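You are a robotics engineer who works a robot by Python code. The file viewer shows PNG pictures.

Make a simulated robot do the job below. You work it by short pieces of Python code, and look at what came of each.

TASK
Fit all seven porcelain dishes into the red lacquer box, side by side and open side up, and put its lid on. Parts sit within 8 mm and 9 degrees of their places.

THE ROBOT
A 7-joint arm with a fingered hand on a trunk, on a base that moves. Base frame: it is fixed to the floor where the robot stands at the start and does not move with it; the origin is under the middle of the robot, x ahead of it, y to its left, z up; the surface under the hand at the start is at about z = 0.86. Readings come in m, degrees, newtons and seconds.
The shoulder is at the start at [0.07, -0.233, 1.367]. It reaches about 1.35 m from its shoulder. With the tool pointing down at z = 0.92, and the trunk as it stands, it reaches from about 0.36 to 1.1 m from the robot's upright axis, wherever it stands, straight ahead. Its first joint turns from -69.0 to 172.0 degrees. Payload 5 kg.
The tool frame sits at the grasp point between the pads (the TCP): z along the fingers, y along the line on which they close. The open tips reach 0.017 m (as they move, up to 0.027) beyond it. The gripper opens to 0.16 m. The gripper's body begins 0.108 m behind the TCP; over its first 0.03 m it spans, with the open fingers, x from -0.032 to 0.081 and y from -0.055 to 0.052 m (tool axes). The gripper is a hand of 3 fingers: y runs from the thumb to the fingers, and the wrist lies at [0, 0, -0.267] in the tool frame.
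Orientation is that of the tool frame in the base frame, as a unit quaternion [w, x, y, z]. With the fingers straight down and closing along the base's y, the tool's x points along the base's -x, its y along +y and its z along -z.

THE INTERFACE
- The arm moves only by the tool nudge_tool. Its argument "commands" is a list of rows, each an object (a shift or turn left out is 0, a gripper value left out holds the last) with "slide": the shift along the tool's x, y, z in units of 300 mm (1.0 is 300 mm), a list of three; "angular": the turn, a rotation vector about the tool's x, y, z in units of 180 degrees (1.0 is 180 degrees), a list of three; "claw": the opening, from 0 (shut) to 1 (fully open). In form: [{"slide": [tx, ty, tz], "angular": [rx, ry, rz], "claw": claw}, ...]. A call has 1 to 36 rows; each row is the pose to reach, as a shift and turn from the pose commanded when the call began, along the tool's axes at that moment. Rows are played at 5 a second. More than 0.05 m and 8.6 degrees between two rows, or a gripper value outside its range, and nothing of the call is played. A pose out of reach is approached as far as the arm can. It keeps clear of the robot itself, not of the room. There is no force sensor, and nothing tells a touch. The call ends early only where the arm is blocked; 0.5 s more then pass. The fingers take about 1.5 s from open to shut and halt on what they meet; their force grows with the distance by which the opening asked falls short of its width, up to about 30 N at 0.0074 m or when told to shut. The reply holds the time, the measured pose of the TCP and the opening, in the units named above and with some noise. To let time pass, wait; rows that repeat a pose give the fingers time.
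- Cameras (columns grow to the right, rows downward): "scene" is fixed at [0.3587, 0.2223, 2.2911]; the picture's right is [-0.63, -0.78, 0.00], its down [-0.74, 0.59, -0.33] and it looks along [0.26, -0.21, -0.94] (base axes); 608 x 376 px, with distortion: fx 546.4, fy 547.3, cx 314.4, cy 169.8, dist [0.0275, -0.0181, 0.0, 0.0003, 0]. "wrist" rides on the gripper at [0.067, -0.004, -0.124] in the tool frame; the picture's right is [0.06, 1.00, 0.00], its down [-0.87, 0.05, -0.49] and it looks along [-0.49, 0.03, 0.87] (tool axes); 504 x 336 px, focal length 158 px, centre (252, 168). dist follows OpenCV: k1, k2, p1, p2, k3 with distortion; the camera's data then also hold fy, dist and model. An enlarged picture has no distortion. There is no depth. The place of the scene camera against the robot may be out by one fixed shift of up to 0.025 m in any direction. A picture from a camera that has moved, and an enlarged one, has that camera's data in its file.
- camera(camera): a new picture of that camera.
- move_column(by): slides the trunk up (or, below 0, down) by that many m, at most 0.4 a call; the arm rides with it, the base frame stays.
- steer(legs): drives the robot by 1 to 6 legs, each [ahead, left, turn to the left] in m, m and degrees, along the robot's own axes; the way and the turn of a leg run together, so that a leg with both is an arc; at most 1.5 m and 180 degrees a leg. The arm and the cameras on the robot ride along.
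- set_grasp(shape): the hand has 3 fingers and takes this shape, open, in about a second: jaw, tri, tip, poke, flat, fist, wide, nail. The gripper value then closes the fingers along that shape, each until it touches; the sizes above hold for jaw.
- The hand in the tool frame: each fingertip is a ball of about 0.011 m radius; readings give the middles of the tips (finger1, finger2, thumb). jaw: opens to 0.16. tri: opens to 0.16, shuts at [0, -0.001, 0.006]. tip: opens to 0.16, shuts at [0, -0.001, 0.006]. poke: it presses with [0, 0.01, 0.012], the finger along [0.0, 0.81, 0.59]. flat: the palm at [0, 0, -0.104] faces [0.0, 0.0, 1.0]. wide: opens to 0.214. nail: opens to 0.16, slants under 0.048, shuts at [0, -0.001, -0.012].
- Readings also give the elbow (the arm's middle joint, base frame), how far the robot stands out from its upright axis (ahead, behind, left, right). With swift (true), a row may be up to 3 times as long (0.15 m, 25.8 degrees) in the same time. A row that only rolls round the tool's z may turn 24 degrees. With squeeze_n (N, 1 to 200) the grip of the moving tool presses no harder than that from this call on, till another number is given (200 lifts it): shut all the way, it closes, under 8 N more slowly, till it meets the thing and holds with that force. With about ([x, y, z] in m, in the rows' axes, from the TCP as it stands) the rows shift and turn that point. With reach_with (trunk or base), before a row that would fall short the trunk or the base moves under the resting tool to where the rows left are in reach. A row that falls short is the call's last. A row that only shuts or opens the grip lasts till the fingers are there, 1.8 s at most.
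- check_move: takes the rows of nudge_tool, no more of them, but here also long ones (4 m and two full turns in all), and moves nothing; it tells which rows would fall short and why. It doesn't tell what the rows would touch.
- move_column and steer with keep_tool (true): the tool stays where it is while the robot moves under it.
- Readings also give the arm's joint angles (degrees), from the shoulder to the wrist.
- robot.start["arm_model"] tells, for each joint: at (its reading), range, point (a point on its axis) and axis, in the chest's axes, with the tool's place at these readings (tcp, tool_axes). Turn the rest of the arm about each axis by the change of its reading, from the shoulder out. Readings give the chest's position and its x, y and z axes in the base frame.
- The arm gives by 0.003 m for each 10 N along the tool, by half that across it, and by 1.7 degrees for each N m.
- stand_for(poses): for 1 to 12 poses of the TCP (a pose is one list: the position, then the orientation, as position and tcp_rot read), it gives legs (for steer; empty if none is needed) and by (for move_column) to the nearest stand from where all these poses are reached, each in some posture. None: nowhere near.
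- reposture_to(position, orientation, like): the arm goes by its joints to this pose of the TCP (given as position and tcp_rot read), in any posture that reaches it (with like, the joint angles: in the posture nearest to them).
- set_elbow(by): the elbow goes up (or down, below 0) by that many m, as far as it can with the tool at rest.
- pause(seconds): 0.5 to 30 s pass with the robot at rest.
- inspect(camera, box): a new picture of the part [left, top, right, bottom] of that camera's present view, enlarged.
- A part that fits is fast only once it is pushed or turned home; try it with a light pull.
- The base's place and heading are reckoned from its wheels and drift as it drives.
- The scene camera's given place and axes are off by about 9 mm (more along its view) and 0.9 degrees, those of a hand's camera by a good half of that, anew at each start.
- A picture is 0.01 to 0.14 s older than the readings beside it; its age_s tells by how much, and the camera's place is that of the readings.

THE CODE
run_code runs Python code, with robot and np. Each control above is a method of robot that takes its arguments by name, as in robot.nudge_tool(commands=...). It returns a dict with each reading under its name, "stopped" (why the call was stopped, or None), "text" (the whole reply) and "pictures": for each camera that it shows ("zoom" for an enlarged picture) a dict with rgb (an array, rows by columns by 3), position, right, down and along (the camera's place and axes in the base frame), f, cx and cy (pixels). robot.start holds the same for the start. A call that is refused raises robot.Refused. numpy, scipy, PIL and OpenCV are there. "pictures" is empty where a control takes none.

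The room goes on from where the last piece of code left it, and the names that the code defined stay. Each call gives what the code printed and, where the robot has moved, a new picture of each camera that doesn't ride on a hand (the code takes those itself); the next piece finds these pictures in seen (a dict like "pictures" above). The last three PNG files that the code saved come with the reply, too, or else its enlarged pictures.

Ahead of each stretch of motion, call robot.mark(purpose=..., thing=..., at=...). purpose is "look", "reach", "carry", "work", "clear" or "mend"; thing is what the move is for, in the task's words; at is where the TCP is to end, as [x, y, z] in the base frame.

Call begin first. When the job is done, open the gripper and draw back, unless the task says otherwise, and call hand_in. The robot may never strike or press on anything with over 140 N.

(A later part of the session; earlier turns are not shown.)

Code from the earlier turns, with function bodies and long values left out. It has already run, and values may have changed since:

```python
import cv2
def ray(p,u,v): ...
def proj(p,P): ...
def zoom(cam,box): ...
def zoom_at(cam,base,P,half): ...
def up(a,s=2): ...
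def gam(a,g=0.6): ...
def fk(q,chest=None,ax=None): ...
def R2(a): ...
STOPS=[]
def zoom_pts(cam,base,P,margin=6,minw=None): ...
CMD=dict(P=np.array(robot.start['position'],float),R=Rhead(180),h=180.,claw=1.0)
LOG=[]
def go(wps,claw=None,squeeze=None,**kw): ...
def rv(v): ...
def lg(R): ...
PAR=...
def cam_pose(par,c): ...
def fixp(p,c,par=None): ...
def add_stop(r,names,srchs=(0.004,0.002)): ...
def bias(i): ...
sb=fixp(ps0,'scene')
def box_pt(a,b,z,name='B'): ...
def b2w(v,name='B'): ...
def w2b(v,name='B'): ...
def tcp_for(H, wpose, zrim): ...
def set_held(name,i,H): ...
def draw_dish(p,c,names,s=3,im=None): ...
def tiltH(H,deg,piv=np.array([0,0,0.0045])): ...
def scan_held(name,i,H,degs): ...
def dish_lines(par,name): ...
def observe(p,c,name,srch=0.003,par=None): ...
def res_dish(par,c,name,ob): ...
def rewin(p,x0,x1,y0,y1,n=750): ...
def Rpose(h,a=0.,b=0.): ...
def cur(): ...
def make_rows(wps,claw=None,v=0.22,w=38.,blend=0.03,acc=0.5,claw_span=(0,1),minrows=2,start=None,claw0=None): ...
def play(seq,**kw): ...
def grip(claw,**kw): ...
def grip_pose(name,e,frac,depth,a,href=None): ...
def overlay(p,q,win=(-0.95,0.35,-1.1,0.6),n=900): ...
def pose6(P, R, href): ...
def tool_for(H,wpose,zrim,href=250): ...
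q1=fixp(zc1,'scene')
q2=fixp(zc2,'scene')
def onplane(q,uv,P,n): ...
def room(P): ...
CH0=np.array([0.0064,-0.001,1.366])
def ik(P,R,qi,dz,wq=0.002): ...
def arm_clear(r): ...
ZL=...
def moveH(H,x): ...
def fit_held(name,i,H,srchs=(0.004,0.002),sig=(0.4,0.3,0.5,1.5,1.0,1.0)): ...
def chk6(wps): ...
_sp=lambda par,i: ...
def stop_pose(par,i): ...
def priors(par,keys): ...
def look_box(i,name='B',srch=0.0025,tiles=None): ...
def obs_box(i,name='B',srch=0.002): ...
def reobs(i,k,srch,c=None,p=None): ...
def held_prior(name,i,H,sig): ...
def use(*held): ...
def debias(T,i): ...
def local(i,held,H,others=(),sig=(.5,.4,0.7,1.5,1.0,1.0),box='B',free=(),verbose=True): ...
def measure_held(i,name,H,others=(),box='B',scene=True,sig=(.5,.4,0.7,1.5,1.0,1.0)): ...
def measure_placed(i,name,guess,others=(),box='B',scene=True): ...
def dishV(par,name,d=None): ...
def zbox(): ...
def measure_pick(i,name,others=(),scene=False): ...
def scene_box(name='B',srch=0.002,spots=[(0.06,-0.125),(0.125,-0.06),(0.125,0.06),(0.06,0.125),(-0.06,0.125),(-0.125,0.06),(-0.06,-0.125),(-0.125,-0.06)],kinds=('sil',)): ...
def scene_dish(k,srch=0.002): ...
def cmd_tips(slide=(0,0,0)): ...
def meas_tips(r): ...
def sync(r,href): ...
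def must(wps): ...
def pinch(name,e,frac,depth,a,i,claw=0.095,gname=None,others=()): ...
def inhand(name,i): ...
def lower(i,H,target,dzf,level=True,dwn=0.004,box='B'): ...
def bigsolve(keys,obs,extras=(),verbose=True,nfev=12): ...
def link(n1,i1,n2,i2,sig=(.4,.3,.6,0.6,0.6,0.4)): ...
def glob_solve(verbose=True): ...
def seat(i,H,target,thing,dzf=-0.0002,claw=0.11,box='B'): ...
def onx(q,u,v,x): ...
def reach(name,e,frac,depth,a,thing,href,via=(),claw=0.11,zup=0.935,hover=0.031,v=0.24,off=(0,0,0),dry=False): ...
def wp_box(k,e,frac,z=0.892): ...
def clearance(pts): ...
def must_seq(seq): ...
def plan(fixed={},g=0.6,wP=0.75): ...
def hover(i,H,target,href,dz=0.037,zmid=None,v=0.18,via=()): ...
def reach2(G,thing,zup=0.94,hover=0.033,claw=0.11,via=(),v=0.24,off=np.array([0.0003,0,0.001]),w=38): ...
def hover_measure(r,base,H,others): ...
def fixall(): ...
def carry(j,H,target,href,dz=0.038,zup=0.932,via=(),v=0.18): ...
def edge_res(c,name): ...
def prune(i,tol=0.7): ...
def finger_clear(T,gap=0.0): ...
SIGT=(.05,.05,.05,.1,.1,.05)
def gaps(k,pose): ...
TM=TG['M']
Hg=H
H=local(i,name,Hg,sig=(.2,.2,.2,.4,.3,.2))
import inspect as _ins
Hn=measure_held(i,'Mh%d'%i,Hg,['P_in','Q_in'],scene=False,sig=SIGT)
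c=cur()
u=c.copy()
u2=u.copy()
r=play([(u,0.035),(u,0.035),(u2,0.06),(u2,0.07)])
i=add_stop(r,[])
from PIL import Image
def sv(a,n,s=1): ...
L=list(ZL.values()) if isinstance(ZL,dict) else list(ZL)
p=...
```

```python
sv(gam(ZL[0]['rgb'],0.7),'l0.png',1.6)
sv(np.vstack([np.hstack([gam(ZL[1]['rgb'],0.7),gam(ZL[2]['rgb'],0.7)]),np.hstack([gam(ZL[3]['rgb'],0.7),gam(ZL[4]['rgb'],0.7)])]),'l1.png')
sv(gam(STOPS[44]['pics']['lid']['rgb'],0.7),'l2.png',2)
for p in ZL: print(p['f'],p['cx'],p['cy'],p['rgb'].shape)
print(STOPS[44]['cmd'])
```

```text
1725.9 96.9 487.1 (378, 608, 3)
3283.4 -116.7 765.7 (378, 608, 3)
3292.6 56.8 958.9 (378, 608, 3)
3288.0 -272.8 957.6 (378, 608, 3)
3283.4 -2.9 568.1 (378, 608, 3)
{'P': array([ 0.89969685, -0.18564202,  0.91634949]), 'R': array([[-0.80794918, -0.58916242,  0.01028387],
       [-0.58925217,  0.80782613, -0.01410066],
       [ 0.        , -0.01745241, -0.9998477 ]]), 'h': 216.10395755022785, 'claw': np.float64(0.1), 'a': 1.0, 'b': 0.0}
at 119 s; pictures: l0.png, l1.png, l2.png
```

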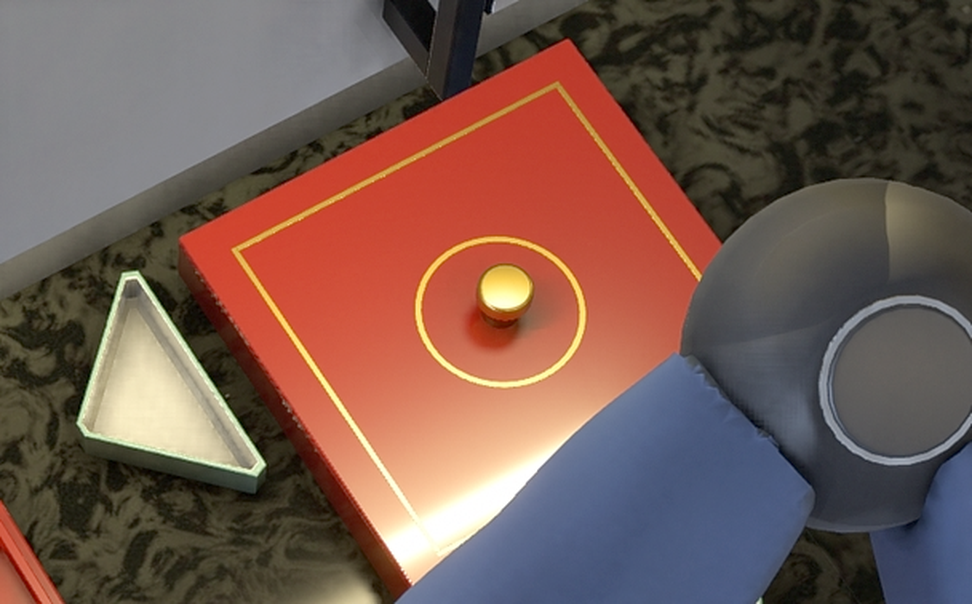

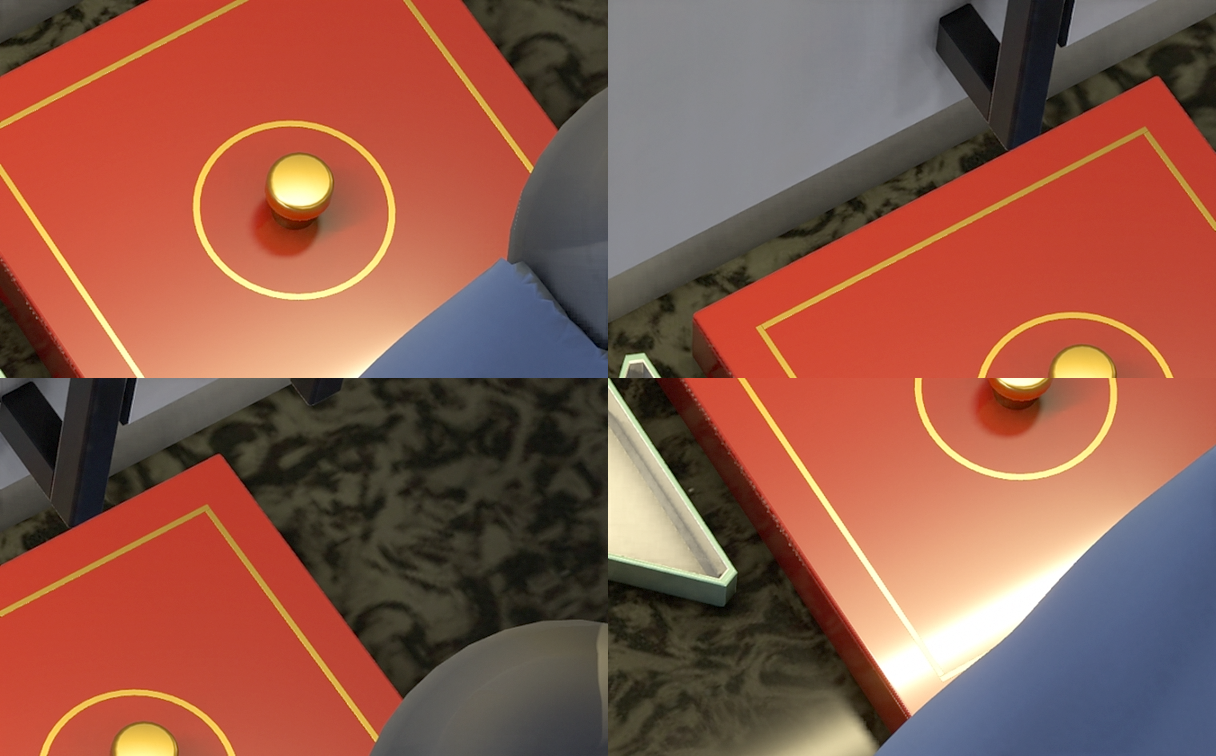

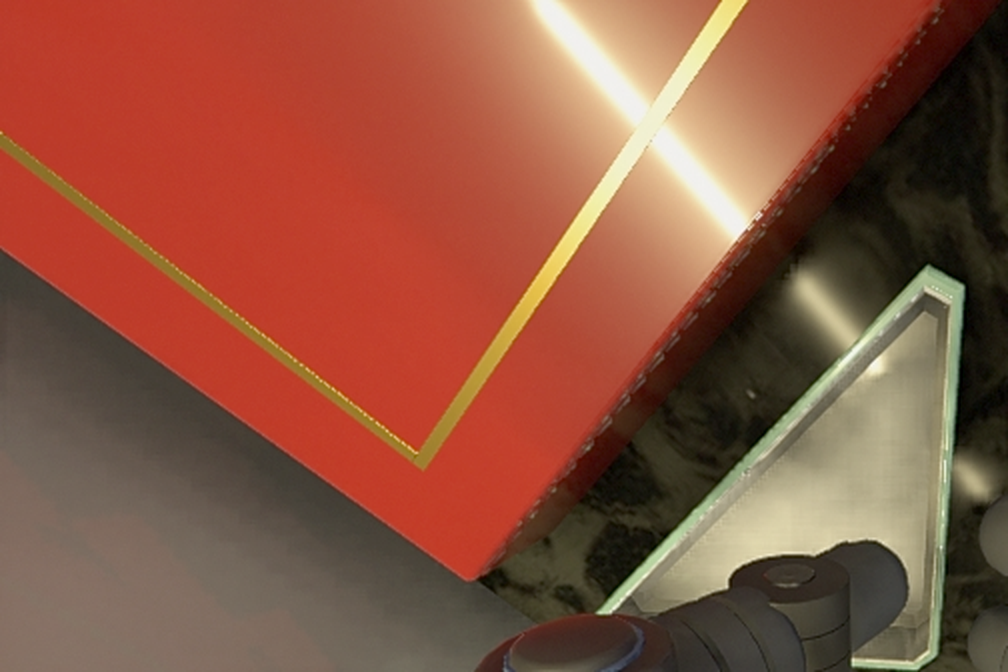

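```python
from scipy.ndimage import map_coordinates
from scipy.optimize import least_squares
def lidT(x):
    R=rv([x[4],x[5],0])@rv([0,0,x[2]]); return np.array([x[0],x[1],x[3]])/1000,R
def lid_pts(x,ab,dz=0.):
    o,R=lidT(x); ab=np.asarray(ab,float); return o+np.concatenate([ab,np.full(ab.shape[:-1]+(1,),dz)],-1)@R.T/1000
NS=[np.array(v,float) for v in ((1,0),(0,1),(-1,0),(0,-1))]
def samp(p,X,ch):
    uv,Z=proj(p,X); h,w=p['rgb'].shape[:2]
    if (Z<0.02).any() or uv.min()<1 or uv[:,0].max()>w-2 or uv[:,1].max()>h-2: return None,None
    im=p['rgb'].astype(float)
    return np.stack([map_coordinates(im[...,c],[uv[:,1],uv[:,0]],order=1) for c in range(3)],1),uv
def gold_obs(p,x,G,srch=5.,n=28):
    """returns list of (kind,side,dir-in-camera)"""
    out=[]; s=np.arange(-srch-3,srch+3.01,0.1)
    items=[('in',k,NS[k]*G[0]+t*np.array([-NS[k][1],NS[k][0]]),NS[k]) for k in range(4) for t in np.linspace(-G[0]+9,G[0]-9,n)]
    items+=[('ring',0,G[1]*np.array([np.cos(a),np.sin(a)]),np.array([np.cos(a),np.sin(a)])) for a in np.linspace(0,2*np.pi,40,endpoint=False)]
    for kind,k,c,nn in items:
        X=lid_pts(x,c+s[:,None]*nn); v,uv=samp(p,X,1)
        if v is None: continue
        e0,e1=v[:8].mean(0),v[-8:].mean(0)
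        if min(e0[0]-e0[1],e1[0]-e1[1])<25 or min(e0[0]-e0[2],e1[0]-e1[2])<25: continue
        g=v[:,1]-np.linspace(e0[1],e1[1],len(s)); j=g.argmax()
        if g[j]<22: continue
        top=np.median(g[g>0.6*g[j]]); m=g>top/2; a=j; b=j
        while a>0 and m[a-1]: a-=1
        while b<len(s)-1 and m[b+1]: b+=1
        if a<6 or b>len(s)-7: continue
        wd=s[b]-s[a]
        if not 1.8<wd<5: continue
        fa=a-(g[a]-top/2)/(g[a]-g[a-1]); fb=b+(g[b]-top/2)/(g[b]-g[b+1]); f=(fa+fb)/2
        u=np.array([np.interp(f,np.arange(len(s)),uv[:,q]) for q in (0,1)])
        d=ray(p,*u); out.append((kind,k,np.array([d@p['right'],d@p['down'],d@p['along']]),wd))
    return out
def edge_obs(p,x,G,srch=5.,n=24,dz=0.,sides=None,kind='out',sil=True):
    out=[]; s=np.arange(-srch-2,srch+2.01,0.1); o,R=lidT(x); cam=R.T@(np.array(p['position'])-o)*1000
    for k in (range(4) if sides is None else sides):
        if sil is not None and ((cam[:2]@NS[k]<G[2])!=sil): continue
        for t in np.linspace(-G[2]+8,G[2]-8,n):
            c=NS[k]*G[2]+t*np.array([-NS[k][1],NS[k][0]])
            X=lid_pts(x,c+s[:,None]*NS[k],dz); v,uv=samp(p,X,0)
            if v is None: continue
            g=v[:,0]-0.5*(v[:,1]+v[:,2]); e0,e1=g[:10].mean(),g[-10:].mean()
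            if e0<35 or e1>0.3*e0: continue
            h=(e0+e1)/2; j=np.where((g[:-1]>h)&(g[1:]<=h))[0]
            if len(j)!=1: continue
            j=j[0]; f=j+(g[j]-h)/(g[j]-g[j+1])
            u=np.array([np.interp(f,np.arange(len(s)),uv[:,q]) for q in (0,1)])
            d=ray(p,*u); out.append((kind,k,np.array([d@p['right'],d@p['down'],d@p['along']]),0))
    return out
def lid_res(obs,cam,x,G):
    oc,Rc=cam; o,R=lidT(x); c=R.T@(oc-o)*1000
    if not obs: return np.zeros(0)
    D=np.array([ob[2] for ob in obs])@Rc.T@R
    dz=np.array([-G[3] if ob[0]=='bot' else 0. for ob in obs])
    P=c+D*((dz-c[2])/D[:,2])[:,None]; out=[]
    for ob,q in zip(obs,P):
        out.append(np.hypot(*q[:2])-G[1] if ob[0]=='ring' else q[:2]@NS[ob[1]]-(G[0] if ob[0]=='in' else G[2]))
    return np.array(out)
LX=np.array([835,-395,-8.8,900,0,0.]); LG=np.array([110,47,135,40.])
pics=[('scene',p) for p in ZL]+[(44,STOPS[44]['pics']['lid'])]
for it,sr in enumerate((8,4,3)):
    LO=[]
    for c,p in pics:
        q=fixp(p,c); ob=gold_obs(q,LX,LG,sr)+edge_obs(q,LX,LG,sr); LO.append((c,ob))
    def f(v):
        x=np.r_[v[:4],0,0]; G=np.r_[v[4:7],40]
        return np.concatenate([lid_res(ob,cam_pose(PAR,c),x,G) for c,ob in LO])
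    s=least_squares(f,np.r_[LX[:4],LG[:3]],loss='soft_l1',f_scale=0.3); LX[:4]=s.x[:4]; LG[:3]=s.x[4:]
    print([len(o) for _,o in LO],s.x.round(2),np.std(s.fun).round(2))
for c,ob in LO:
    rs=lid_res(ob,cam_pose(PAR,c),LX,LG); d={}
    for o_,e in zip(ob,rs): d.setdefault((o_[0],o_[1]),[]).append(e)
    print(c,{k:(len(v),round(float(np.median(v)),2),round(float(np.std(v)),2)) for k,v in d.items()}, np.median([o_[3] for o_ in ob if o_[3]>0]))
```

```text
[151, 92, 79, 75, 40, 32] [ 833.64 -393.59   -8.85  901.65  109.38   46.4   132.18] 0.13
[151, 99, 81, 76, 42, 32] [ 833.62 -393.55   -8.85  901.71  109.37   46.4   132.17] 0.13
[151, 99, 81, 76, 42, 33] [ 833.62 -393.56   -8.85  901.7   109.37   46.4   132.18] 0.13
scene {('in', 0): (28, 0.11, 0.07), ('in', 1): (25, 0.02, 0.06), ('in', 3): (19, -0.1, 0.08), ('ring', 0): (40, 0.02, 0.1), ('out', 0): (24, 0.28, 0.06), ('out', 3): (15, 0.1, 0.06)} 3.1999999999999886
scene {('in', 0): (16, 0.01, 0.05), ('in', 1): (15, -0.02, 0.02), ('in', 3): (14, -0.02, 0.03), ('ring', 0): (40, 0.03, 0.1), ('out', 0): (6, 0.02, 0.01), ('out', 3): (8, -0.04, 0.03)} 2.9999999999999893
scene {('in', 0): (28, -0.11, 0.04), ('in', 1): (3, 0.08, 0.0), ('in', 3): (6, -0.15, 0.02), ('ring', 0): (16, -0.12, 0.05), ('out', 0): (24, -0.1, 0.05), ('out', 3): (4, -0.2, 0.01)} 2.9999999999999893
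scene {('in', 0): (15, -0.07, 0.03), ('in', 3): (19, -0.02, 0.03), ('ring', 0): (16, 0.05, 0.08), ('out', 0): (11, -0.11, 0.05), ('out', 3): (15, -0.04, 0.04)} 2.9999999999999893
scene {('in', 1): (20, -0.04, 0.02), ('ring', 0): (22, -0.02, 0.09)} 2.9999999999999893
44 {('in', 0): (10, 0.35, 0.18), ('in', 1): (14, 0.17, 0.06), ('out', 0): (9, -0.22, 0.19)} 2.8999999999999897
at 119 s; pictures: none, as the robot has not moved
```

```python
def circ(x,rad,dz,n=60):
    a=np.linspace(0,2*np.pi,n); return lid_pts(x,np.c_[np.cos(a),np.sin(a)]*rad,dz)
def draw_knob(p,x,K,S=6,half=55):
    uv,_=proj(p,lid_pts(x,np.zeros(2),15)); u0,v0=int(uv[0]-half),int(uv[1]-half)
    u0=max(u0,0); v0=max(v0,0)
    a=up(gam(p['rgb'][v0:v0+2*half,u0:u0+2*half],0.7),S).copy(); b=a.copy()
    for rad,dz in K:
        uv,_=proj(p,circ(x,rad,dz)); pts=((uv-[u0,v0]+.5)*S-.5)
        cv2.polylines(b,[np.round(pts*16).astype(np.int32)],True,(0,255,255),1,cv2.LINE_AA,4)
    return np.hstack([a,b])
sv(draw_knob(fixp(ZL[1],'scene'),LX,[(10.5,0),(15.5,17),(15.5,27)]),'k.png')
```

```text
at 119 s; pictures: k.png
```

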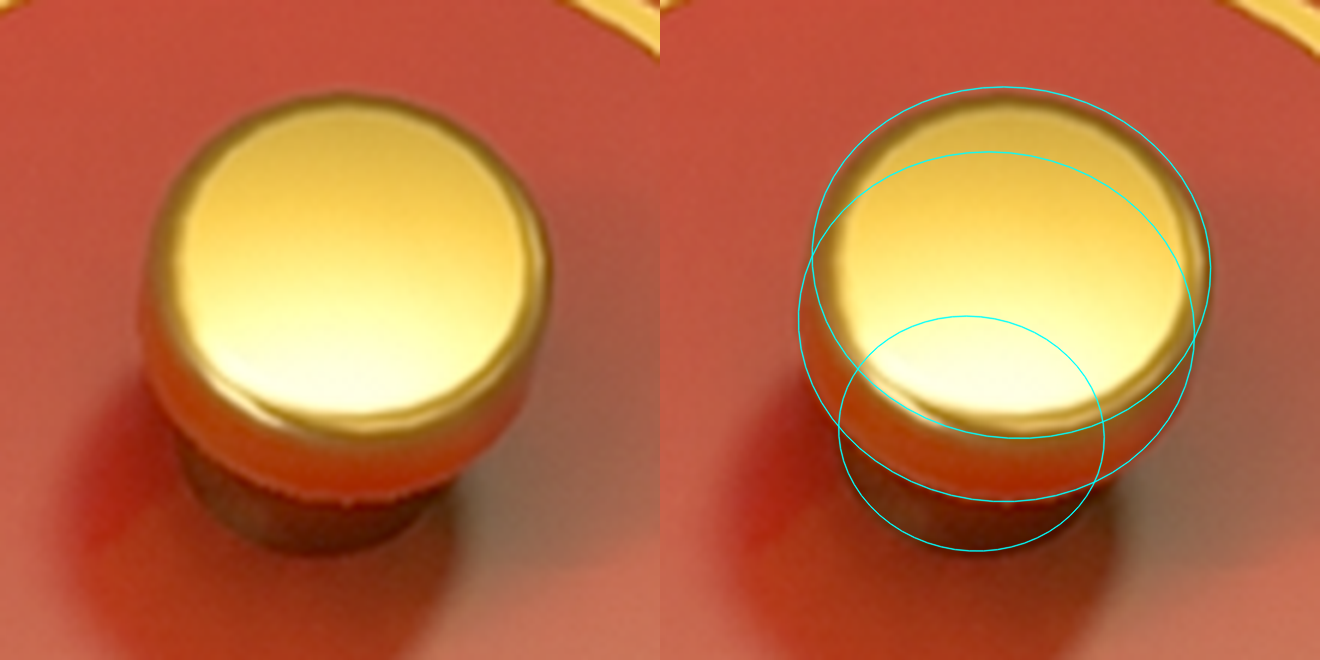

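```python
D=[(c['claw'],rr['gripper_width'],*np.array(rr['fingertips'])[:2,1:].mean(0),*np.array(rr['fingertips'])[2,1:]) for c,rr in LOG if 'fingertips' in rr]
D=np.array(D,float)
for cl in np.unique(D[:,0].round(2)):
    m=D[:,0].round(2)==cl; print(cl,m.sum(),np.median(D[m,1:],0).round(4))
print(robot.start['fingertips'],robot.start['gripper_width'])
q=np.array(r['joint angles']); print(CH0, r['chest position'])
for dz in (-0.16,-0.21,-0.26):
  for h in (262,230,200,180):
    qq=q.copy(); o=[]
    path=[(0.767,0.132,0.94,262),(0.80,-0.13,0.955,(262+h)/2),(0.834,-0.394,0.96,h),(0.834,-0.394,0.923,h),(0.834,-0.394,0.975,h),(0.85,-0.18,0.975,h),(0.871,0.035,0.975,h),(0.871,0.035,0.93,h),(0.871,0.035,0.99,h)]
    prev=np.array([0.767,0.132,0.9,262.]); 
    for w_ in path:
        w_=np.array(w_); cl=1
        for t in np.linspace(0.1,1,10):
            y=prev+(w_-prev)*t; qq,e=ik(y[:3],Rpose(y[3]),qq,dz); cl=min(cl,clearance(fk(qq,CH0+[0,0,dz])[2]))
        prev=w_; o.append((round(cl,3),round(e,1)))
        if abs(w_[2]-0.923)<1e-6: q1=qq.copy()
        if abs(w_[2]-0.93)<1e-6: q2=qq.copy()
    print(dz,h,[float(a) for a,b in o],max(b for a,b in o),q1.round(0),q2.round(0))
```

```text
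0.0 38 [ 0.0001  0.0088  0.0062 -0.0107  0.0038]
0.05 1 [ 0.0075  0.0142  0.0058 -0.0139  0.0042]
0.07 1 [ 0.012   0.0161  0.0058 -0.0159  0.004 ]
0.08 3 [ 0.0139  0.017   0.006  -0.0181  0.0049]
0.1 5 [ 0.0167  0.0182  0.0059 -0.0203  0.005 ]
0.11 4 [ 0.0172  0.0188  0.0055 -0.0206  0.0045]
0.13 1 [ 0.0194  0.0206  0.0064 -0.022   0.005 ]
0.14 1 [ 0.0252  0.0198  0.0051 -0.019   0.0032]
0.35 1 [ 0.0562  0.0378  0.0064 -0.0396  0.0035]
[[0.0146, 0.0899, 0.0073], [-0.0149, 0.0907, 0.0063], [-0.0002, -0.0916, 0.0041]] 0.1601
[ 6.400e-03 -1.000e-03  1.366e+00] [0.008, -0.0012, 1.2065]
-0.16 262 [0.051, 0.045, 0.031, 0.034, 0.021, 0.017, 0.017, 0.027, 0.015] 0.0 [ 123.   39. -138.   91.  -64.   25.  -35.] [ 114.    8. -123.   79.  -65.   29.  -11.]
-0.16 230 [0.051, 0.046, 0.036, 0.038, 0.025, 0.021, 0.02, 0.029, 0.017] 0.0 [ 121.   41. -133.   90.  -68.   23.   -5.] [ 113.    8. -120.   79.  -68.   27.   19.]
-0.16 200 [0.051, 0.048, 0.04, 0.043, 0.029, 0.024, 0.024, 0.032, 0.019] 0.0 [ 118.   42. -129.   90.  -71.   21.   24.] [ 111.    9. -117.   78.  -71.   25.   48.]
-0.16 180 [0.051, 0.049, 0.043, 0.046, 0.032, 0.027, 0.026, 0.034, 0.02] 0.0 [ 117.   43. -126.   90.  -73.   19.   43.] [ 110.   10. -115.   78.  -73.   24.   67.]
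-0.21 262 [0.072, 0.059, 0.045, 0.047, 0.034, 0.031, 0.031, 0.041, 0.028] 0.0 [ 126.   39. -136.   90.  -68.   27.  -37.] [ 117.    8. -121.   78.  -68.   31.  -13.]
-0.21 230 [0.072, 0.06, 0.049, 0.051, 0.038, 0.034, 0.034, 0.043, 0.029] 0.0 [ 123.   41. -132.   90.  -72.   25.   -6.] [ 115.    9. -118.   78.  -71.   29.   18.]
-0.21 200 [0.072, 0.061, 0.053, 0.055, 0.041, 0.037, 0.037, 0.045, 0.031] 0.0 [ 121.   42. -127.   89.  -75.   23.   23.] [ 114.    9. -115.   77.  -74.   27.   47.]
-0.21 180 [0.072, 0.061, 0.055, 0.058, 0.043, 0.039, 0.039, 0.046, 0.032] 0.0 [ 120.   43. -125.   89.  -77.   22.   42.] [ 113.    9. -114.   77.  -76.   26.   66.]
-0.26 262 [0.096, 0.071, 0.06, 0.063, 0.048, 0.046, 0.046, 0.055, 0.041] 0.0 [ 126.   40. -131.   88.  -75.   27.  -40.] [ 118.    8. -118.   76.  -74.   32.  -16.]
-0.26 230 [0.096, 0.072, 0.063, 0.066, 0.051, 0.049, 0.049, 0.057, 0.041] 0.0 [ 124.   42. -127.   88.  -79.   25.   -9.] [ 116.    9. -115.   76.  -77.   30.   15.]
-0.26 200 [0.096, 0.073, 0.066, 0.069, 0.053, 0.05, 0.05, 0.058, 0.042] 0.0 [ 122.   42. -123.   87.  -81.   24.   20.] [ 115.    9. -113.   75.  -79.   29.   44.]
-0.26 180 [0.096, 0.073, 0.066, 0.069, 0.053, 0.05, 0.05, 0.058, 0.042] 0.0 [ 122.   43. -122.   87.  -82.   23.   40.] [ 115.    9. -113.   75.  -79.   29.   64.]
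at 119 s; pictures: none, as the robot has not moved
```

```python
c=cur(); u=c.copy(); u[2]=0.942
must([u])
r=go([u],v=0.12,acc=0.3)
robot.mark(purpose='reach',thing='lid',at=[0.834,-0.394,0.921])
r=robot.move_column(by=-0.10,keep_tool=True); print(r['text']); sync(r,CMD['h']); print(arm_clear(r))
```

```text
t 120.4 n 4 stopped None pos [0.7685, 0.1306, 0.9427] err mm [ 1.3 -1.2  0.7] rot err [ 0.17 -0.11  0.02] w 0.0103 j [116.5, 4.6, -116.4, 91.5, -64.8, 24.7, 4.4]
time: 122.6
position: [0.7684, 0.1305, 0.9432]
tcp_rot: [0.007, -0.658, 0.753, -0.002]
gripper_width: 0.0103
shape: jaw
fingertips: [[0.0148, 0.016, 0.0062], [-0.015, 0.0161, 0.0055], [-0.0009, -0.017, 0.0048]]
joint angles: [123.3, 4.6, -114.8, 89.7, -68.1, 32.3, 2.1]
elbow: [0.5476, -0.2471, 1.4023]
trunk travel left (down, up): [-0.497, 0.443]
robot x, y, heading: [-0.0008, 0.0007, 0.0]
stands out: [0.84, 0.28, 0.28, 0.33]
chest position: [0.0049, -0.0015, 1.1067]
chest axes: [[1.0, 0.0, -0.0048], [0.0, 1.0, 0.0014], [0.0048, -0.0014, 1.0]]
sync [ 7.684000e-01  1.305000e-01  9.432000e-01  2.622992e+02  7.004000e-01
 -4.532000e-01]
0.097
at 123 s; pictures: scene
```

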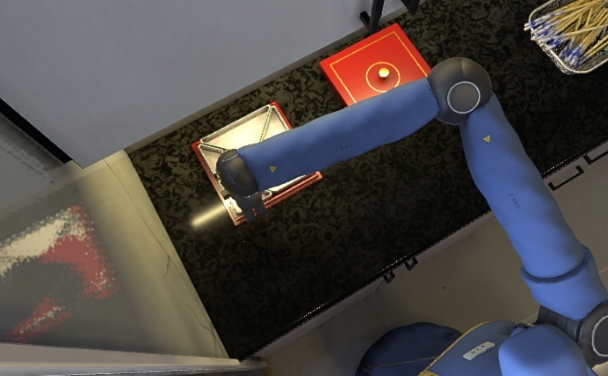

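```python
hL=261.15; RL=Rpose(hL,-1.0,0)
GL=np.r_[lid_pts(LX,np.zeros(2),13.0)-RL@np.array([0,0.0019,0.0053]),hL,-1.0,0]
print(GL)
T=GL.copy(); T[2]=0.952; wq=T.copy(); wq[2]=0.968; wq[:2]+=np.array([-0.003,0.02])
seq=make_rows([wq,T],claw=0.30,claw_span=(0.2,0.8),v=0.24,blend=0.04,acc=0.45)
must_seq(seq+[(GL,None)])
print(np.array([q[:3] for q,_ in seq]).round(3))
robot.mark(purpose='reach',thing='lid',at=[float(x) for x in GL[:3]])
r=play(seq); print(r['elbow'],arm_clear(r),r['fingertips'])
i=add_stop(r,[]); sv(gam(STOPS[i]['base']['rgb'],0.7),'w.png',2); print(i)
```

```text
[  0.83558989  -0.39386196   0.91997017 261.15        -1.
   0.        ]
[[ 0.769  0.122  0.944]
 [ 0.773  0.096  0.945]
 [ 0.778  0.054  0.947]
 [ 0.784  0.007  0.949]
 [ 0.79  -0.04   0.952]
 [ 0.796 -0.087  0.954]
 [ 0.802 -0.133  0.956]
 [ 0.808 -0.18   0.958]
 [ 0.814 -0.227  0.961]
 [ 0.82  -0.274  0.963]
 [ 0.826 -0.32   0.965]
 [ 0.831 -0.363  0.965]
 [ 0.835 -0.387  0.957]
 [ 0.836 -0.394  0.952]]
t 125.8 n 14 stopped None pos [0.8327, -0.3939, 0.9539] err mm [-2.9 -0.   1.9] rot err [0.12 0.15 0.16] w 0.0464 j [132.0, 37.1, -137.4, 88.7, -72.8, 32.9, -38.4]
[0.4338, -0.555, 1.3939] 0.058 [[0.0146, 0.0346, 0.0067], [-0.0149, 0.0341, 0.0072], [0.0003, -0.0363, 0.005]]
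50
at 126 s; pictures: scene, w.png
```

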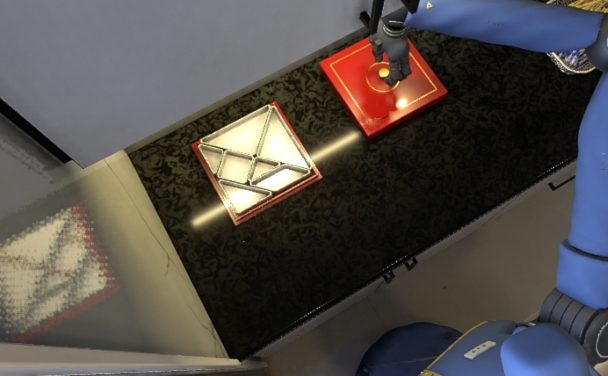

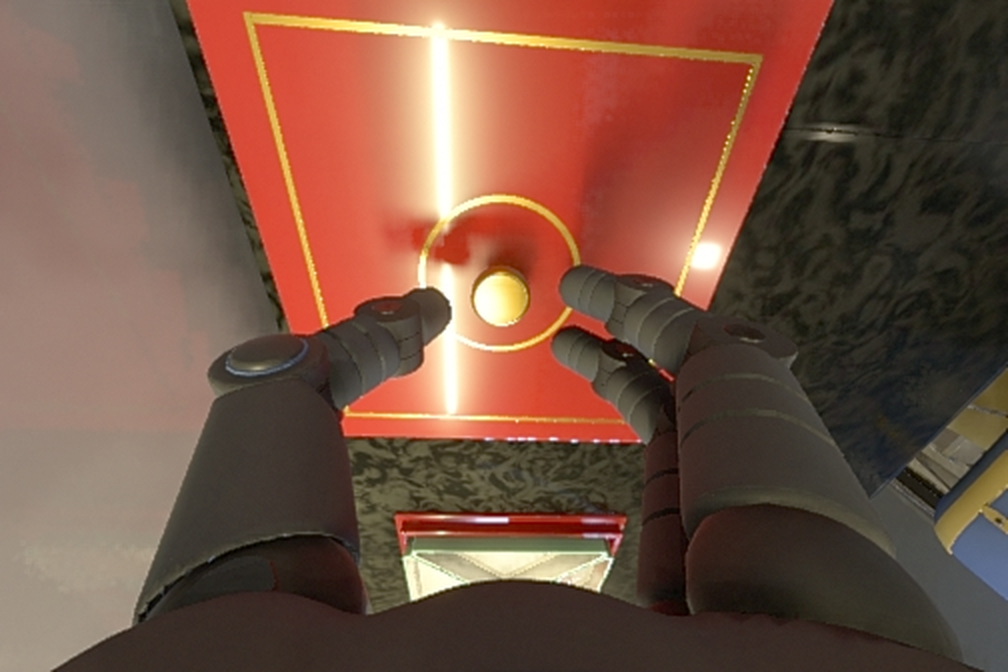

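```python
zb=zoom_at('scene',sb,box_pt(0,0,0.885),110); sv(gam(zb['rgb'],0.9),'box.png',1.8)
ob=scene_box()
print([k for k in PAR if k.endswith('_in')])
```

```text
scene box [('pt', 0, 'sil', 149, 0.1), ('pt', 2, 'sil', 142, -0.0), ('pb', 3, 'sil', 146, 0.1)]
['LB_in', 'LA_in', 'So_in', 'Q_in', 'Si_in', 'P_in', 'M_in']
at 126 s; pictures: box.png
```

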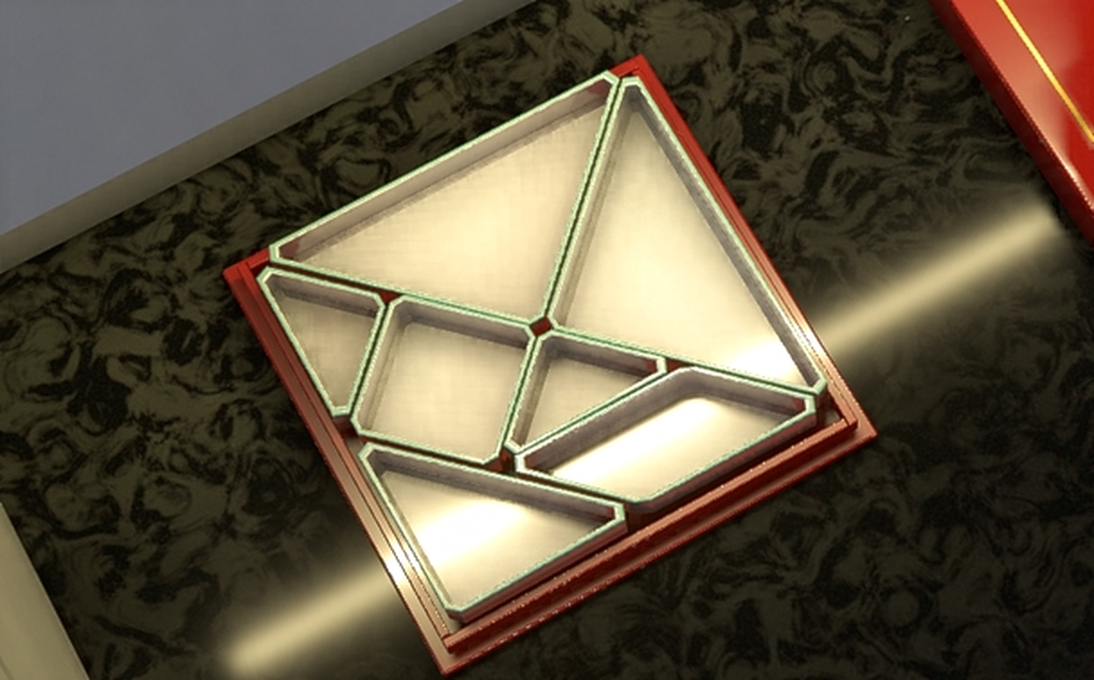

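```python
for k in ['LB_in','LA_in','So_in','Q_in','Si_in','P_in','M_in']:
    scene_dish(k); print(k,w2b(PAR[k]).round(1),edge_res('scene',k))
def lid_tiles(cam,base,x,G):
    ps=[]
    spots=[(a,b) for a in (-115,0,115) for b in (-115,0,115)]
    h,w=base['rgb'].shape[:2]
    if cam=='scene':
        for a,b in [(-80,-80),(-80,80),(80,80),(80,-80),(0,110),(0,-110),(110,0),(-110,0),(0,0)]:
            ps.append(zoom_at('scene',base,lid_pts(x,np.array([a,b],float)),51))
    else:
        for u in (0,126,252,378):
            for v in (0,84,168):
                ps.append(zoom('wrist',[u,v,u+126,v+84]))
    return ps
def lid_obs(ps,c,x,G,sr=3,n=28):
    ob=[]
    for p in ps:
        q=fixp(p,c); ob+=gold_obs(q,x,G,sr,n)+edge_obs(q,x,G,sr,n)
    return ob
def lid_rep(ob,cam,x,G):
    rs=lid_res(ob,cam,x,G); d={}
    for o_,e in zip(ob,rs): d.setdefault('%s%d'%(o_[0],o_[1]),[]).append(e)
    print({k:(len(v),round(float(np.median(v)),2),round(float(np.std(v)),2)) for k,v in sorted(d.items())})
SP50=lid_tiles('scene',sb,LX,LG); WP50=lid_tiles('wrist',STOPS[50]['base'],LX,LG)
OS50=lid_obs(SP50,'scene',LX,LG); OW50=lid_obs(WP50,50,LX,LG,5)
lid_rep(OS50,cam_pose(PAR,'scene'),LX,LG); lid_rep(OW50,cam_pose(PAR,50),LX,LG)
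sv(np.zeros((8,8,3)),'dummy.png')
```

```text
scene LB_in [100, 92, 82, 8, 8, 9]
LB_in [  2.1 -81.4   0.1] [-0.17, 0.14, -0.26, 0.8, -0.6, 0.41]
scene LA_in [122, 88, 91, 7, 8, 9]
LA_in [81.9 -0.8 89.9] [0.06, 0.08, 0.03, 0.87, 0.95, -0.02]
scene So_in [55, 35, 35, 8, 8, 9]
So_in [  60.9  101.2 -179.8] [0.03, -0.01, 0.08, -0.29, 0.13, 0.21]
scene Q_in [38, 38, 38, 38, 9, 9, 9, 9]
Q_in [   3.1   58.7 -135. ] [0.05, -0.05, -0.19, 0.07, 0.11, -0.13, 0.29, 0.05]
scene Si_in [47, 35, 35, 0, 0, 9]
Si_in [-36.1  -1.4 -90.1] [0.0, -0.04, 0.04, None, None, -0.11]
scene P_in [48, 27, 55, 36, 10, 0, 10, 8]
P_in [-85.4 -29.7  89.4] [0.1, -0.06, -0.05, -0.1, -0.23, None, -0.05, 0.46]
scene M_in [89, 55, 54, 8, 8, 9]
M_in [-78.1  79.1  45.4] [0.02, 0.03, -0.06, 0.63, 0.55, 0.04]
{'in0': (65, -0.03, 0.08), 'in1': (98, -0.01, 0.08), 'in2': (69, 0.3, 0.19), 'in3': (67, 0.02, 0.05), 'out0': (51, -0.02, 0.16), 'out3': (68, 0.01, 0.07), 'ring0': (138, -0.09, 0.17)}
{'in0': (14, -0.95, 0.05), 'in1': (26, -0.61, 0.07), 'in2': (8, -1.22, 0.04), 'in3': (17, -1.29, 0.02), 'out0': (11, -1.43, 0.09), 'out1': (26, -1.16, 0.09), 'out2': (11, -1.7, 0.16), 'ring0': (21, -0.63, 0.24)}
at 126 s; pictures: dummy.png
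```

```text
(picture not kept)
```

```python
LOBS={('scene','rest'):OS50,(50,'rest'):OW50,(44,'rest'):LO[-1][1]}
LP={'rest':LX.copy()}
def lid_solve(names,stops,freeG=False,free_tilt=(),extra=None,keys=None,sst=(.55,.55,.6,.12,.15,.07)):
    global LG
    def unp(v):
        par=dict(PAR); lp=dict(LP); G=LG.copy(); j=0
        for n in names:
            lp[n]=v[j:j+6]; j+=6
        for s_ in stops:
            par['st%d'%s_]=v[j:j+6]; j+=6
        if freeG: G[:3]=v[j:j+3]
        return par,lp,G
    def f(v):
        par,lp,G=unp(v); out=[]
        for (c,n),ob in LOBS.items():
            if keys is not None and (c,n) not in keys: continue
            if n in names or c in stops or freeG:
                rs=lid_res(ob,cam_pose(par,c),lp[n],G); w=np.array([0.5 if o_[0]=='out' else 1. for o_ in ob])
                out.append(rs*w/0.15/np.sqrt(max(1,len(ob)/40)))
        for s_ in stops: out.append(par['st%d'%s_]/np.array(sst))
        for n in names: out.append(lp[n][4:]/(3. if n in free_tilt else 0.01))
        if extra: out.append(extra(par,lp,G))
        return np.concatenate(out)
    v0=np.concatenate([LP[n] for n in names]+[PAR['st%d'%s_] for s_ in stops]+([LG[:3]] if freeG else []))
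    s=least_squares(f,v0,loss='soft_l1',f_scale=1.5); par,lp,G=unp(s.x); PAR.update(par); LP.update(lp); LG=G
    sd=np.sqrt(np.diag(np.linalg.pinv(s.jac.T@s.jac))); j=0; print('cost',round(s.cost,1),len(s.fun))
    for n in names: print(n,LP[n].round(2),'+-',sd[j:j+6].round(2)); j+=6
    for s_ in stops: print('st',s_,PAR['st%d'%s_].round(2),'+-',sd[j:j+6].round(2)); j+=6
    if freeG: print('G',LG.round(2),sd[j:].round(2))
lid_solve(['rest'],[50],freeG=True)
LOBS[(50,'rest')]=lid_obs(WP50,50,LP['rest'],LG,3,40)
lid_solve(['rest'],[50],freeG=True)
for (c,n),ob in LOBS.items(): lid_rep(ob,cam_pose(PAR,c),LP[n],LG)
print(bias(50))
b=fixp(STOPS[50]['base'],50)
zk=zoom_pts('wrist',b,np.vstack([circ(LP['rest'],17,28),circ(LP['rest'],17,0)]),margin=6)
sv(draw_knob(fixp(zk,50),LP['rest'],[(10.5,0),(15.5,17),(15.5,27)],S=2,half=150),'k.png')
```

```text
cost 43.3 731
rest [ 833.39 -393.3    -8.8   902.27    0.     -0.  ] +- [0.09 0.11 0.03 0.2  0.01 0.01]
st 50 [-0.46 -0.53  2.34  0.03  0.07 -0.03] +- [0.13 0.15 0.18 0.05 0.04 0.05]
G [109.44  46.34 131.94  40.  ] [0.04 0.04 0.07]
cost 49.9 803
rest [ 833.39 -393.3    -8.8   902.28    0.     -0.  ] +- [0.09 0.11 0.03 0.2  0.01 0.01]
st 50 [-0.44 -0.55  2.35  0.01  0.07 -0.03] +- [0.13 0.15 0.17 0.05 0.04 0.04]
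G [109.44  46.33 131.93  40.  ] [0.04 0.04 0.07]
{'in0': (65, -0.1, 0.08), 'in1': (98, -0.13, 0.08), 'in2': (69, 0.11, 0.19), 'in3': (67, -0.14, 0.06), 'out0': (51, 0.24, 0.15), 'out3': (68, 0.16, 0.06), 'ring0': (138, -0.03, 0.17)}
{'in0': (22, -0.03, 0.03), 'in1': (37, 0.01, 0.06), 'in2': (14, -0.05, 0.06), 'in3': (36, -0.01, 0.02), 'out0': (19, 0.05, 0.06), 'out1': (36, -0.06, 0.15), 'out2': (19, 0.08, 0.92), 'ring0': (23, 0.08, 0.1)}
{'in0': (10, 0.11, 0.17), 'in1': (14, 0.08, 0.04), 'out0': (9, -0.22, 0.17)}
(array([-0.00332863, -0.0005865 ,  0.00425193]), np.float64(-0.1260186080553467))
at 126 s; pictures: k.png
```

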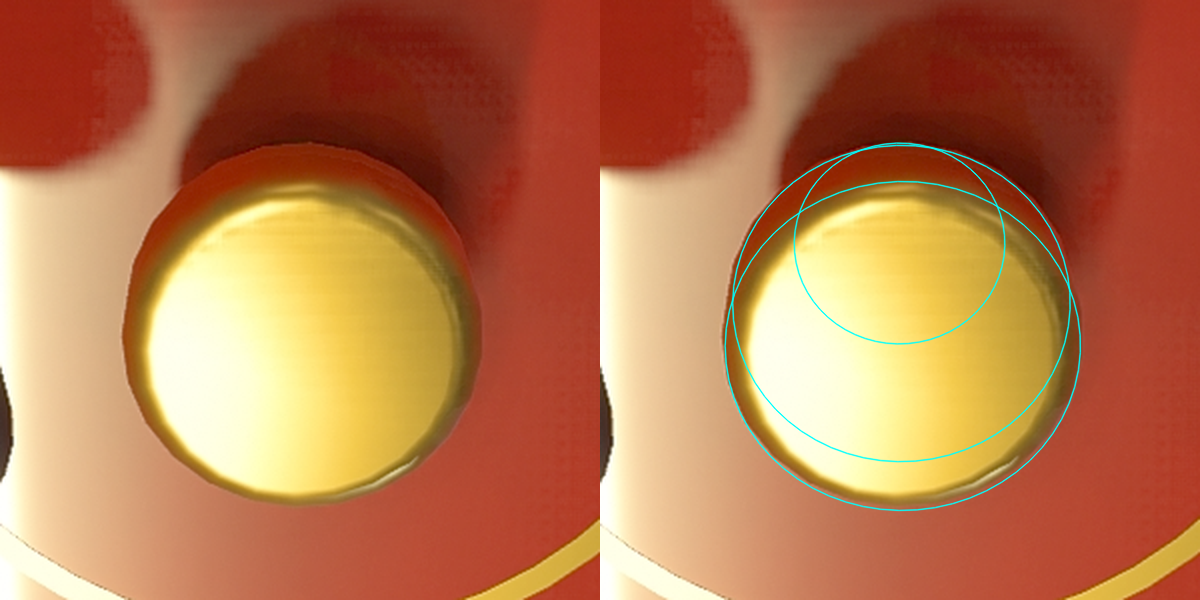

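```python
lid_solve(['rest'],[50,44],freeG=True)
x=LP['rest']
def strip(ps,c,x,G,k,t0=-140,t1=140,z0=6,z1=-52,res=0.25,off=0.):
    ts=np.arange(t0,t1,res); zs=np.arange(z0,z1,-res); tn=np.array([-NS[k][1],NS[k][0]])
    o,R=lidT(x); ab=NS[k]*(G[2]+off)+ts[:,None]*tn
    X=np.concatenate([np.broadcast_to(ab,(len(zs),)+ab.shape),np.broadcast_to(zs[:,None,None],(len(zs),len(ts),1))],-1)@R.T/1000+o
    out=np.zeros(X.shape,np.uint8); best=np.full(X.shape[:2],-1.)
    for p in ps:
        q=fixp(p,c); uv,Z=proj(q,X); h,w=p['rgb'].shape[:2]
        m=np.minimum(np.minimum(uv[...,0],w-1-uv[...,0]),np.minimum(uv[...,1],h-1-uv[...,1])); ok=(m>0)&(m>best)
        im=cv2.remap(p['rgb'],uv[...,0].astype(np.float32),uv[...,1].astype(np.float32),cv2.INTER_CUBIC); out[ok]=im[ok]; best[ok]=m[ok]
    out=gam(out,0.55).copy()
    for z in range(0,int(z1),-10):
        rr=int((z0-z)/res); cv2.line(out,(0,rr),(25,rr),(0,255,255),1); cv2.line(out,(len(ts)-25,rr),(len(ts),rr),(0,255,255),1); cv2.putText(out,str(z),(28,rr+4),0,0.4,(0,255,255),1)
    return out,zs
s1,zs=strip(SP50,'scene',x,LG,1); s2,_=strip(SP50,'scene',x,LG,2)
sv(np.vstack([s1,s2]),'s.png')
for s_ in (s1,s2):
    g=(s_[:,150:950,0].astype(float)-s_[:,150:950,1]).mean(1)
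    print([(float(z),round(float(v))) for z,v in zip(zs[::4],g[::4]) if z<-32 or z>-5])
```

```text
cost 33.4 809
rest [ 834.05 -394.29   -8.85  900.19    0.     -0.  ] +- [0.23 0.3  0.03 0.65 0.01 0.01]
st 50 [ 0.21 -1.61  0.49  0.01  0.07  0.01] +- [0.24 0.34 0.56 0.05 0.04 0.04]
st 44 [ 0.28 -0.58  0.64 -0.02 -0.01 -0.01] +- [0.37 0.27 0.55 0.09 0.12 0.05]
G [109.55  46.42 132.18  40.  ] [0.06 0.05 0.1 ]
[(6.0, 88), (5.0, 87), (4.0, 86), (3.0, 85), (2.0, 84), (1.0, 88), (0.0, 97), (-1.0, 104), (-2.0, 108), (-3.0, 109), (-4.0, 110), (-33.0, 64), (-34.0, 64), (-35.0, 63), (-36.0, 62), (-37.0, 62), (-38.0, 62), (-39.0, 61), (-40.0, 60), (-41.0, 55), (-42.0, 48), (-43.0, 39), (-44.0, 30), (-45.0, 21), (-46.0, 12), (-47.0, 7), (-48.0, 6), (-49.0, 6), (-50.0, 6), (-51.0, 6)]
[(6.0, 73), (5.0, 72), (4.0, 71), (3.0, 73), (2.0, 81), (1.0, 95), (0.0, 102), (-1.0, 97), (-2.0, 91), (-3.0, 87), (-4.0, 85), (-33.0, 72), (-34.0, 72), (-35.0, 71), (-36.0, 70), (-37.0, 69), (-38.0, 69), (-39.0, 68), (-40.0, 66), (-41.0, 60), (-42.0, 52), (-43.0, 47), (-44.0, 43), (-45.0, 33), (-46.0, 20), (-47.0, 11), (-48.0, 7), (-49.0, 6), (-50.0, 6), (-51.0, 6)]
at 126 s; pictures: s.png
```

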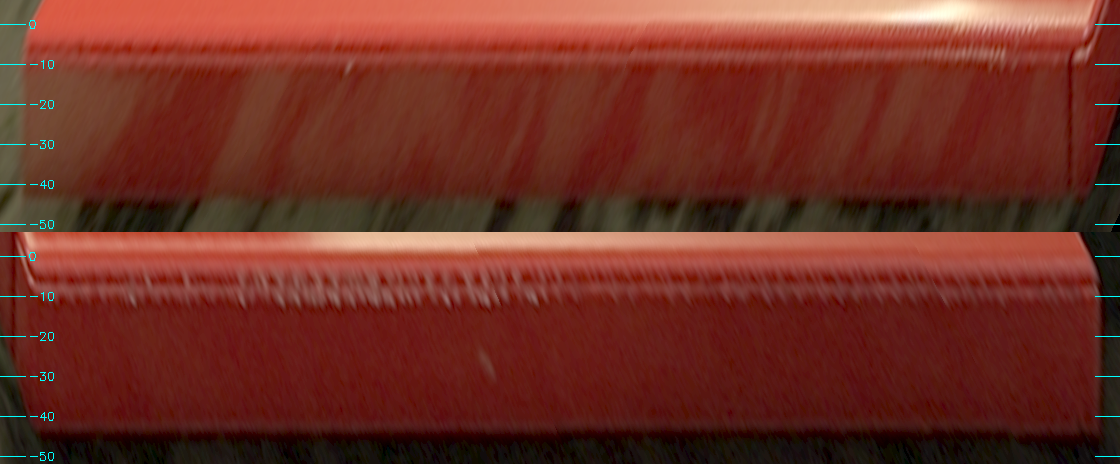

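```python
x=LP['rest']
Gt=np.r_[lid_pts(x,np.zeros(2),13.5)-RL@np.array([0,0.0019,0.0053]),hL,-1.0,0]
Gc=debias(Gt,50); print(Gt.round(4),Gc.round(4),(Gc-cur()).round(4))
mid=Gc.copy(); mid[2]=cur()[2]-0.006; must([mid,Gc])
r=go([mid,Gc],v=0.08,acc=0.2,blend=0.008); print(r['fingertips'])
i=add_stop(r,[]); sv(gam(STOPS[i]['base']['rgb'],0.7),'w.png',2)
def lid_inhand(name,i):
    o,R=lidT(LP[name]); P,Rt=stop_pose(PAR,i); return Rt.T@(o-P),Rt.T@R
def lid_from(Hh,i):
    P,Rt=stop_pose(PAR,i); o=(P+Rt@Hh[0])*1000; R=Rt@Hh[1]
    th=np.degrees(np.arctan2(R[1,0],R[0,0])); t=lg(R@rv([0,0,th]).T)
    return np.array([o[0],o[1],th,o[2],t[0],t[1]])
WP=lid_tiles('wrist',STOPS[i]['base'],x,LG)
LOBS[(i,'rest')]=lid_obs(WP,i,x,LG,5,40); lid_solve([],[i],keys=[(i,'rest')])
lid_rep(LOBS[(i,'rest')],cam_pose(PAR,i),x,LG)
print('lid in hand',(lid_inhand('rest',i)[0]*1000).round(2))
sv(gam(STOPS[i]['base']['rgb'],0.7),'w.png',2)
```

```text
[  0.836   -0.3946   0.919  261.15    -1.       0.    ] [ 8.387000e-01 -3.930000e-01  9.166000e-01  2.613119e+02 -1.131400e+00
 -2.203000e-01] [ 0.0031  0.0009 -0.0354  0.1619 -0.1314 -0.2203]
t 127.3 n 5 stopped None pos [0.8351, -0.395, 0.9185] err mm [-3.6 -2.   1.9] rot err [0.4  0.19 0.32] w 0.0465 j [129.4, 37.8, -136.8, 89.3, -70.9, 30.6, -37.3]
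[[0.0146, 0.0346, 0.0067], [-0.0149, 0.0341, 0.0072], [0.001, -0.0343, 0.0048]]
cost 13.7 160
st 51 [ 1.19  0.45  0.74 -0.    0.13 -0.02] +- [0.08 0.09 0.05 0.05 0.03 0.05]
{'in0': (15, 0.01, 0.05), 'in1': (39, 0.06, 0.07), 'in2': (12, 0.05, 0.04), 'out0': (16, -0.13, 0.05), 'out1': (33, -0.29, 0.16), 'out2': (16, -0.2, 0.08), 'ring0': (23, 0.11, 0.06)}
lid in hand [ 0.06  2.   19.08]
at 127 s; pictures: scene, w.png
```

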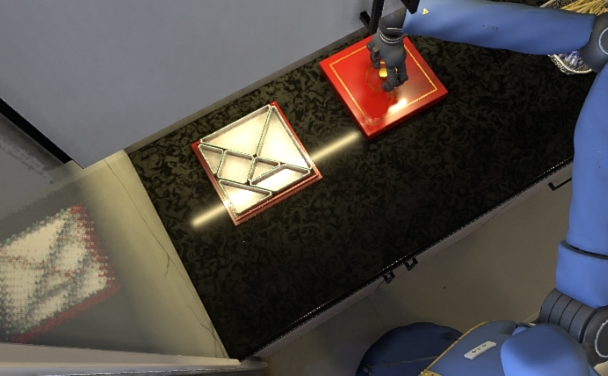

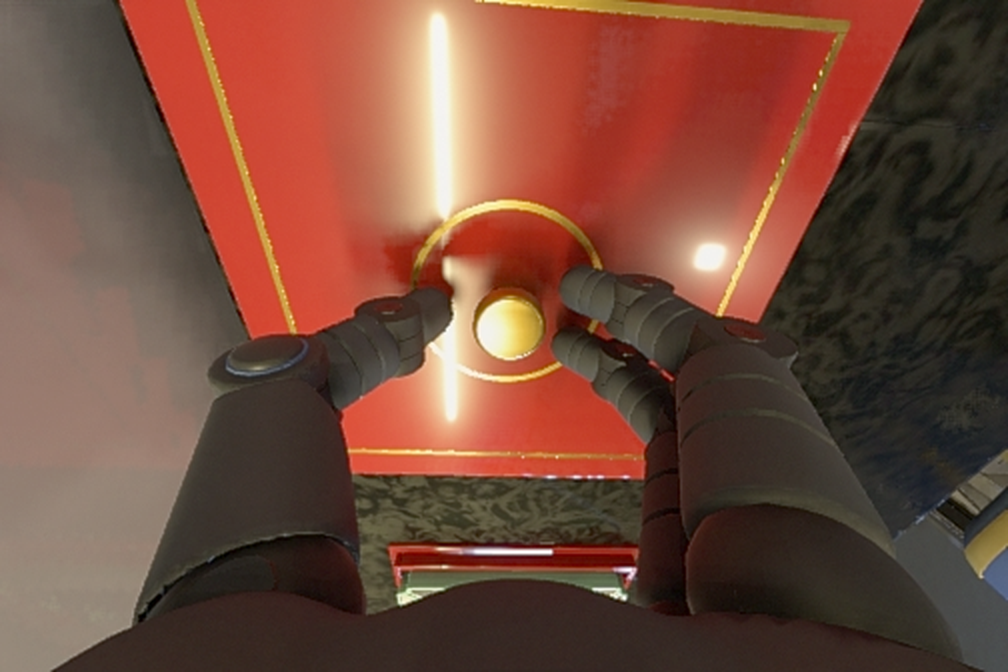

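```python
c=cur()
r=play([(c,0.0)],squeeze_n=25); print(r['fingertips'])
i=add_stop(r,[])
WP=lid_tiles('wrist',STOPS[i]['base'],x,LG); LP['g']=LP['rest'].copy()
LOBS[(i,'g')]=lid_obs(WP,i,LP['g'],LG,5,40)
SP=lid_tiles('scene',sb,LP['g'],LG); LOBS[('scene','g')]=lid_obs(SP,'scene',LP['g'],LG,4)
lid_solve(['g'],[i],free_tilt=['g'],keys=[(i,'g'),('scene','g')])
print(LP['rest'].round(2)); Hl=lid_inhand('g',i); print('lid in hand',(Hl[0]*1000).round(2))
sv(gam(STOPS[i]['base']['rgb'],0.7),'w.png',2)
```

```text
t 128.8 n 1 stopped None pos [0.8369, -0.3939, 0.9185] err mm [-1.8 -0.9  1.9] rot err [0.41 0.35 0.33] w 0.0206 j [129.4, 37.9, -136.8, 89.3, -70.8, 30.4, -37.2]
[[0.0148, 0.0204, 0.0058], [-0.0151, 0.0206, 0.0067], [-0.0005, -0.0223, 0.0053]]
cost 25.3 669
g [ 8.3396e+02 -3.9422e+02 -8.8200e+00  9.0032e+02  4.0000e-02 -6.0000e-02] +- [0.18 0.24 0.04 0.52 0.07 0.07]
st 52 [ 0.07 -0.89  0.88  0.24 -0.07 -0.05] +- [0.19 0.24 0.52 0.1  0.07 0.06]
[ 834.05 -394.29   -8.85  900.19    0.     -0.  ]
lid in hand [-0.13  2.91 19.08]
at 129 s; pictures: scene, w.png
```

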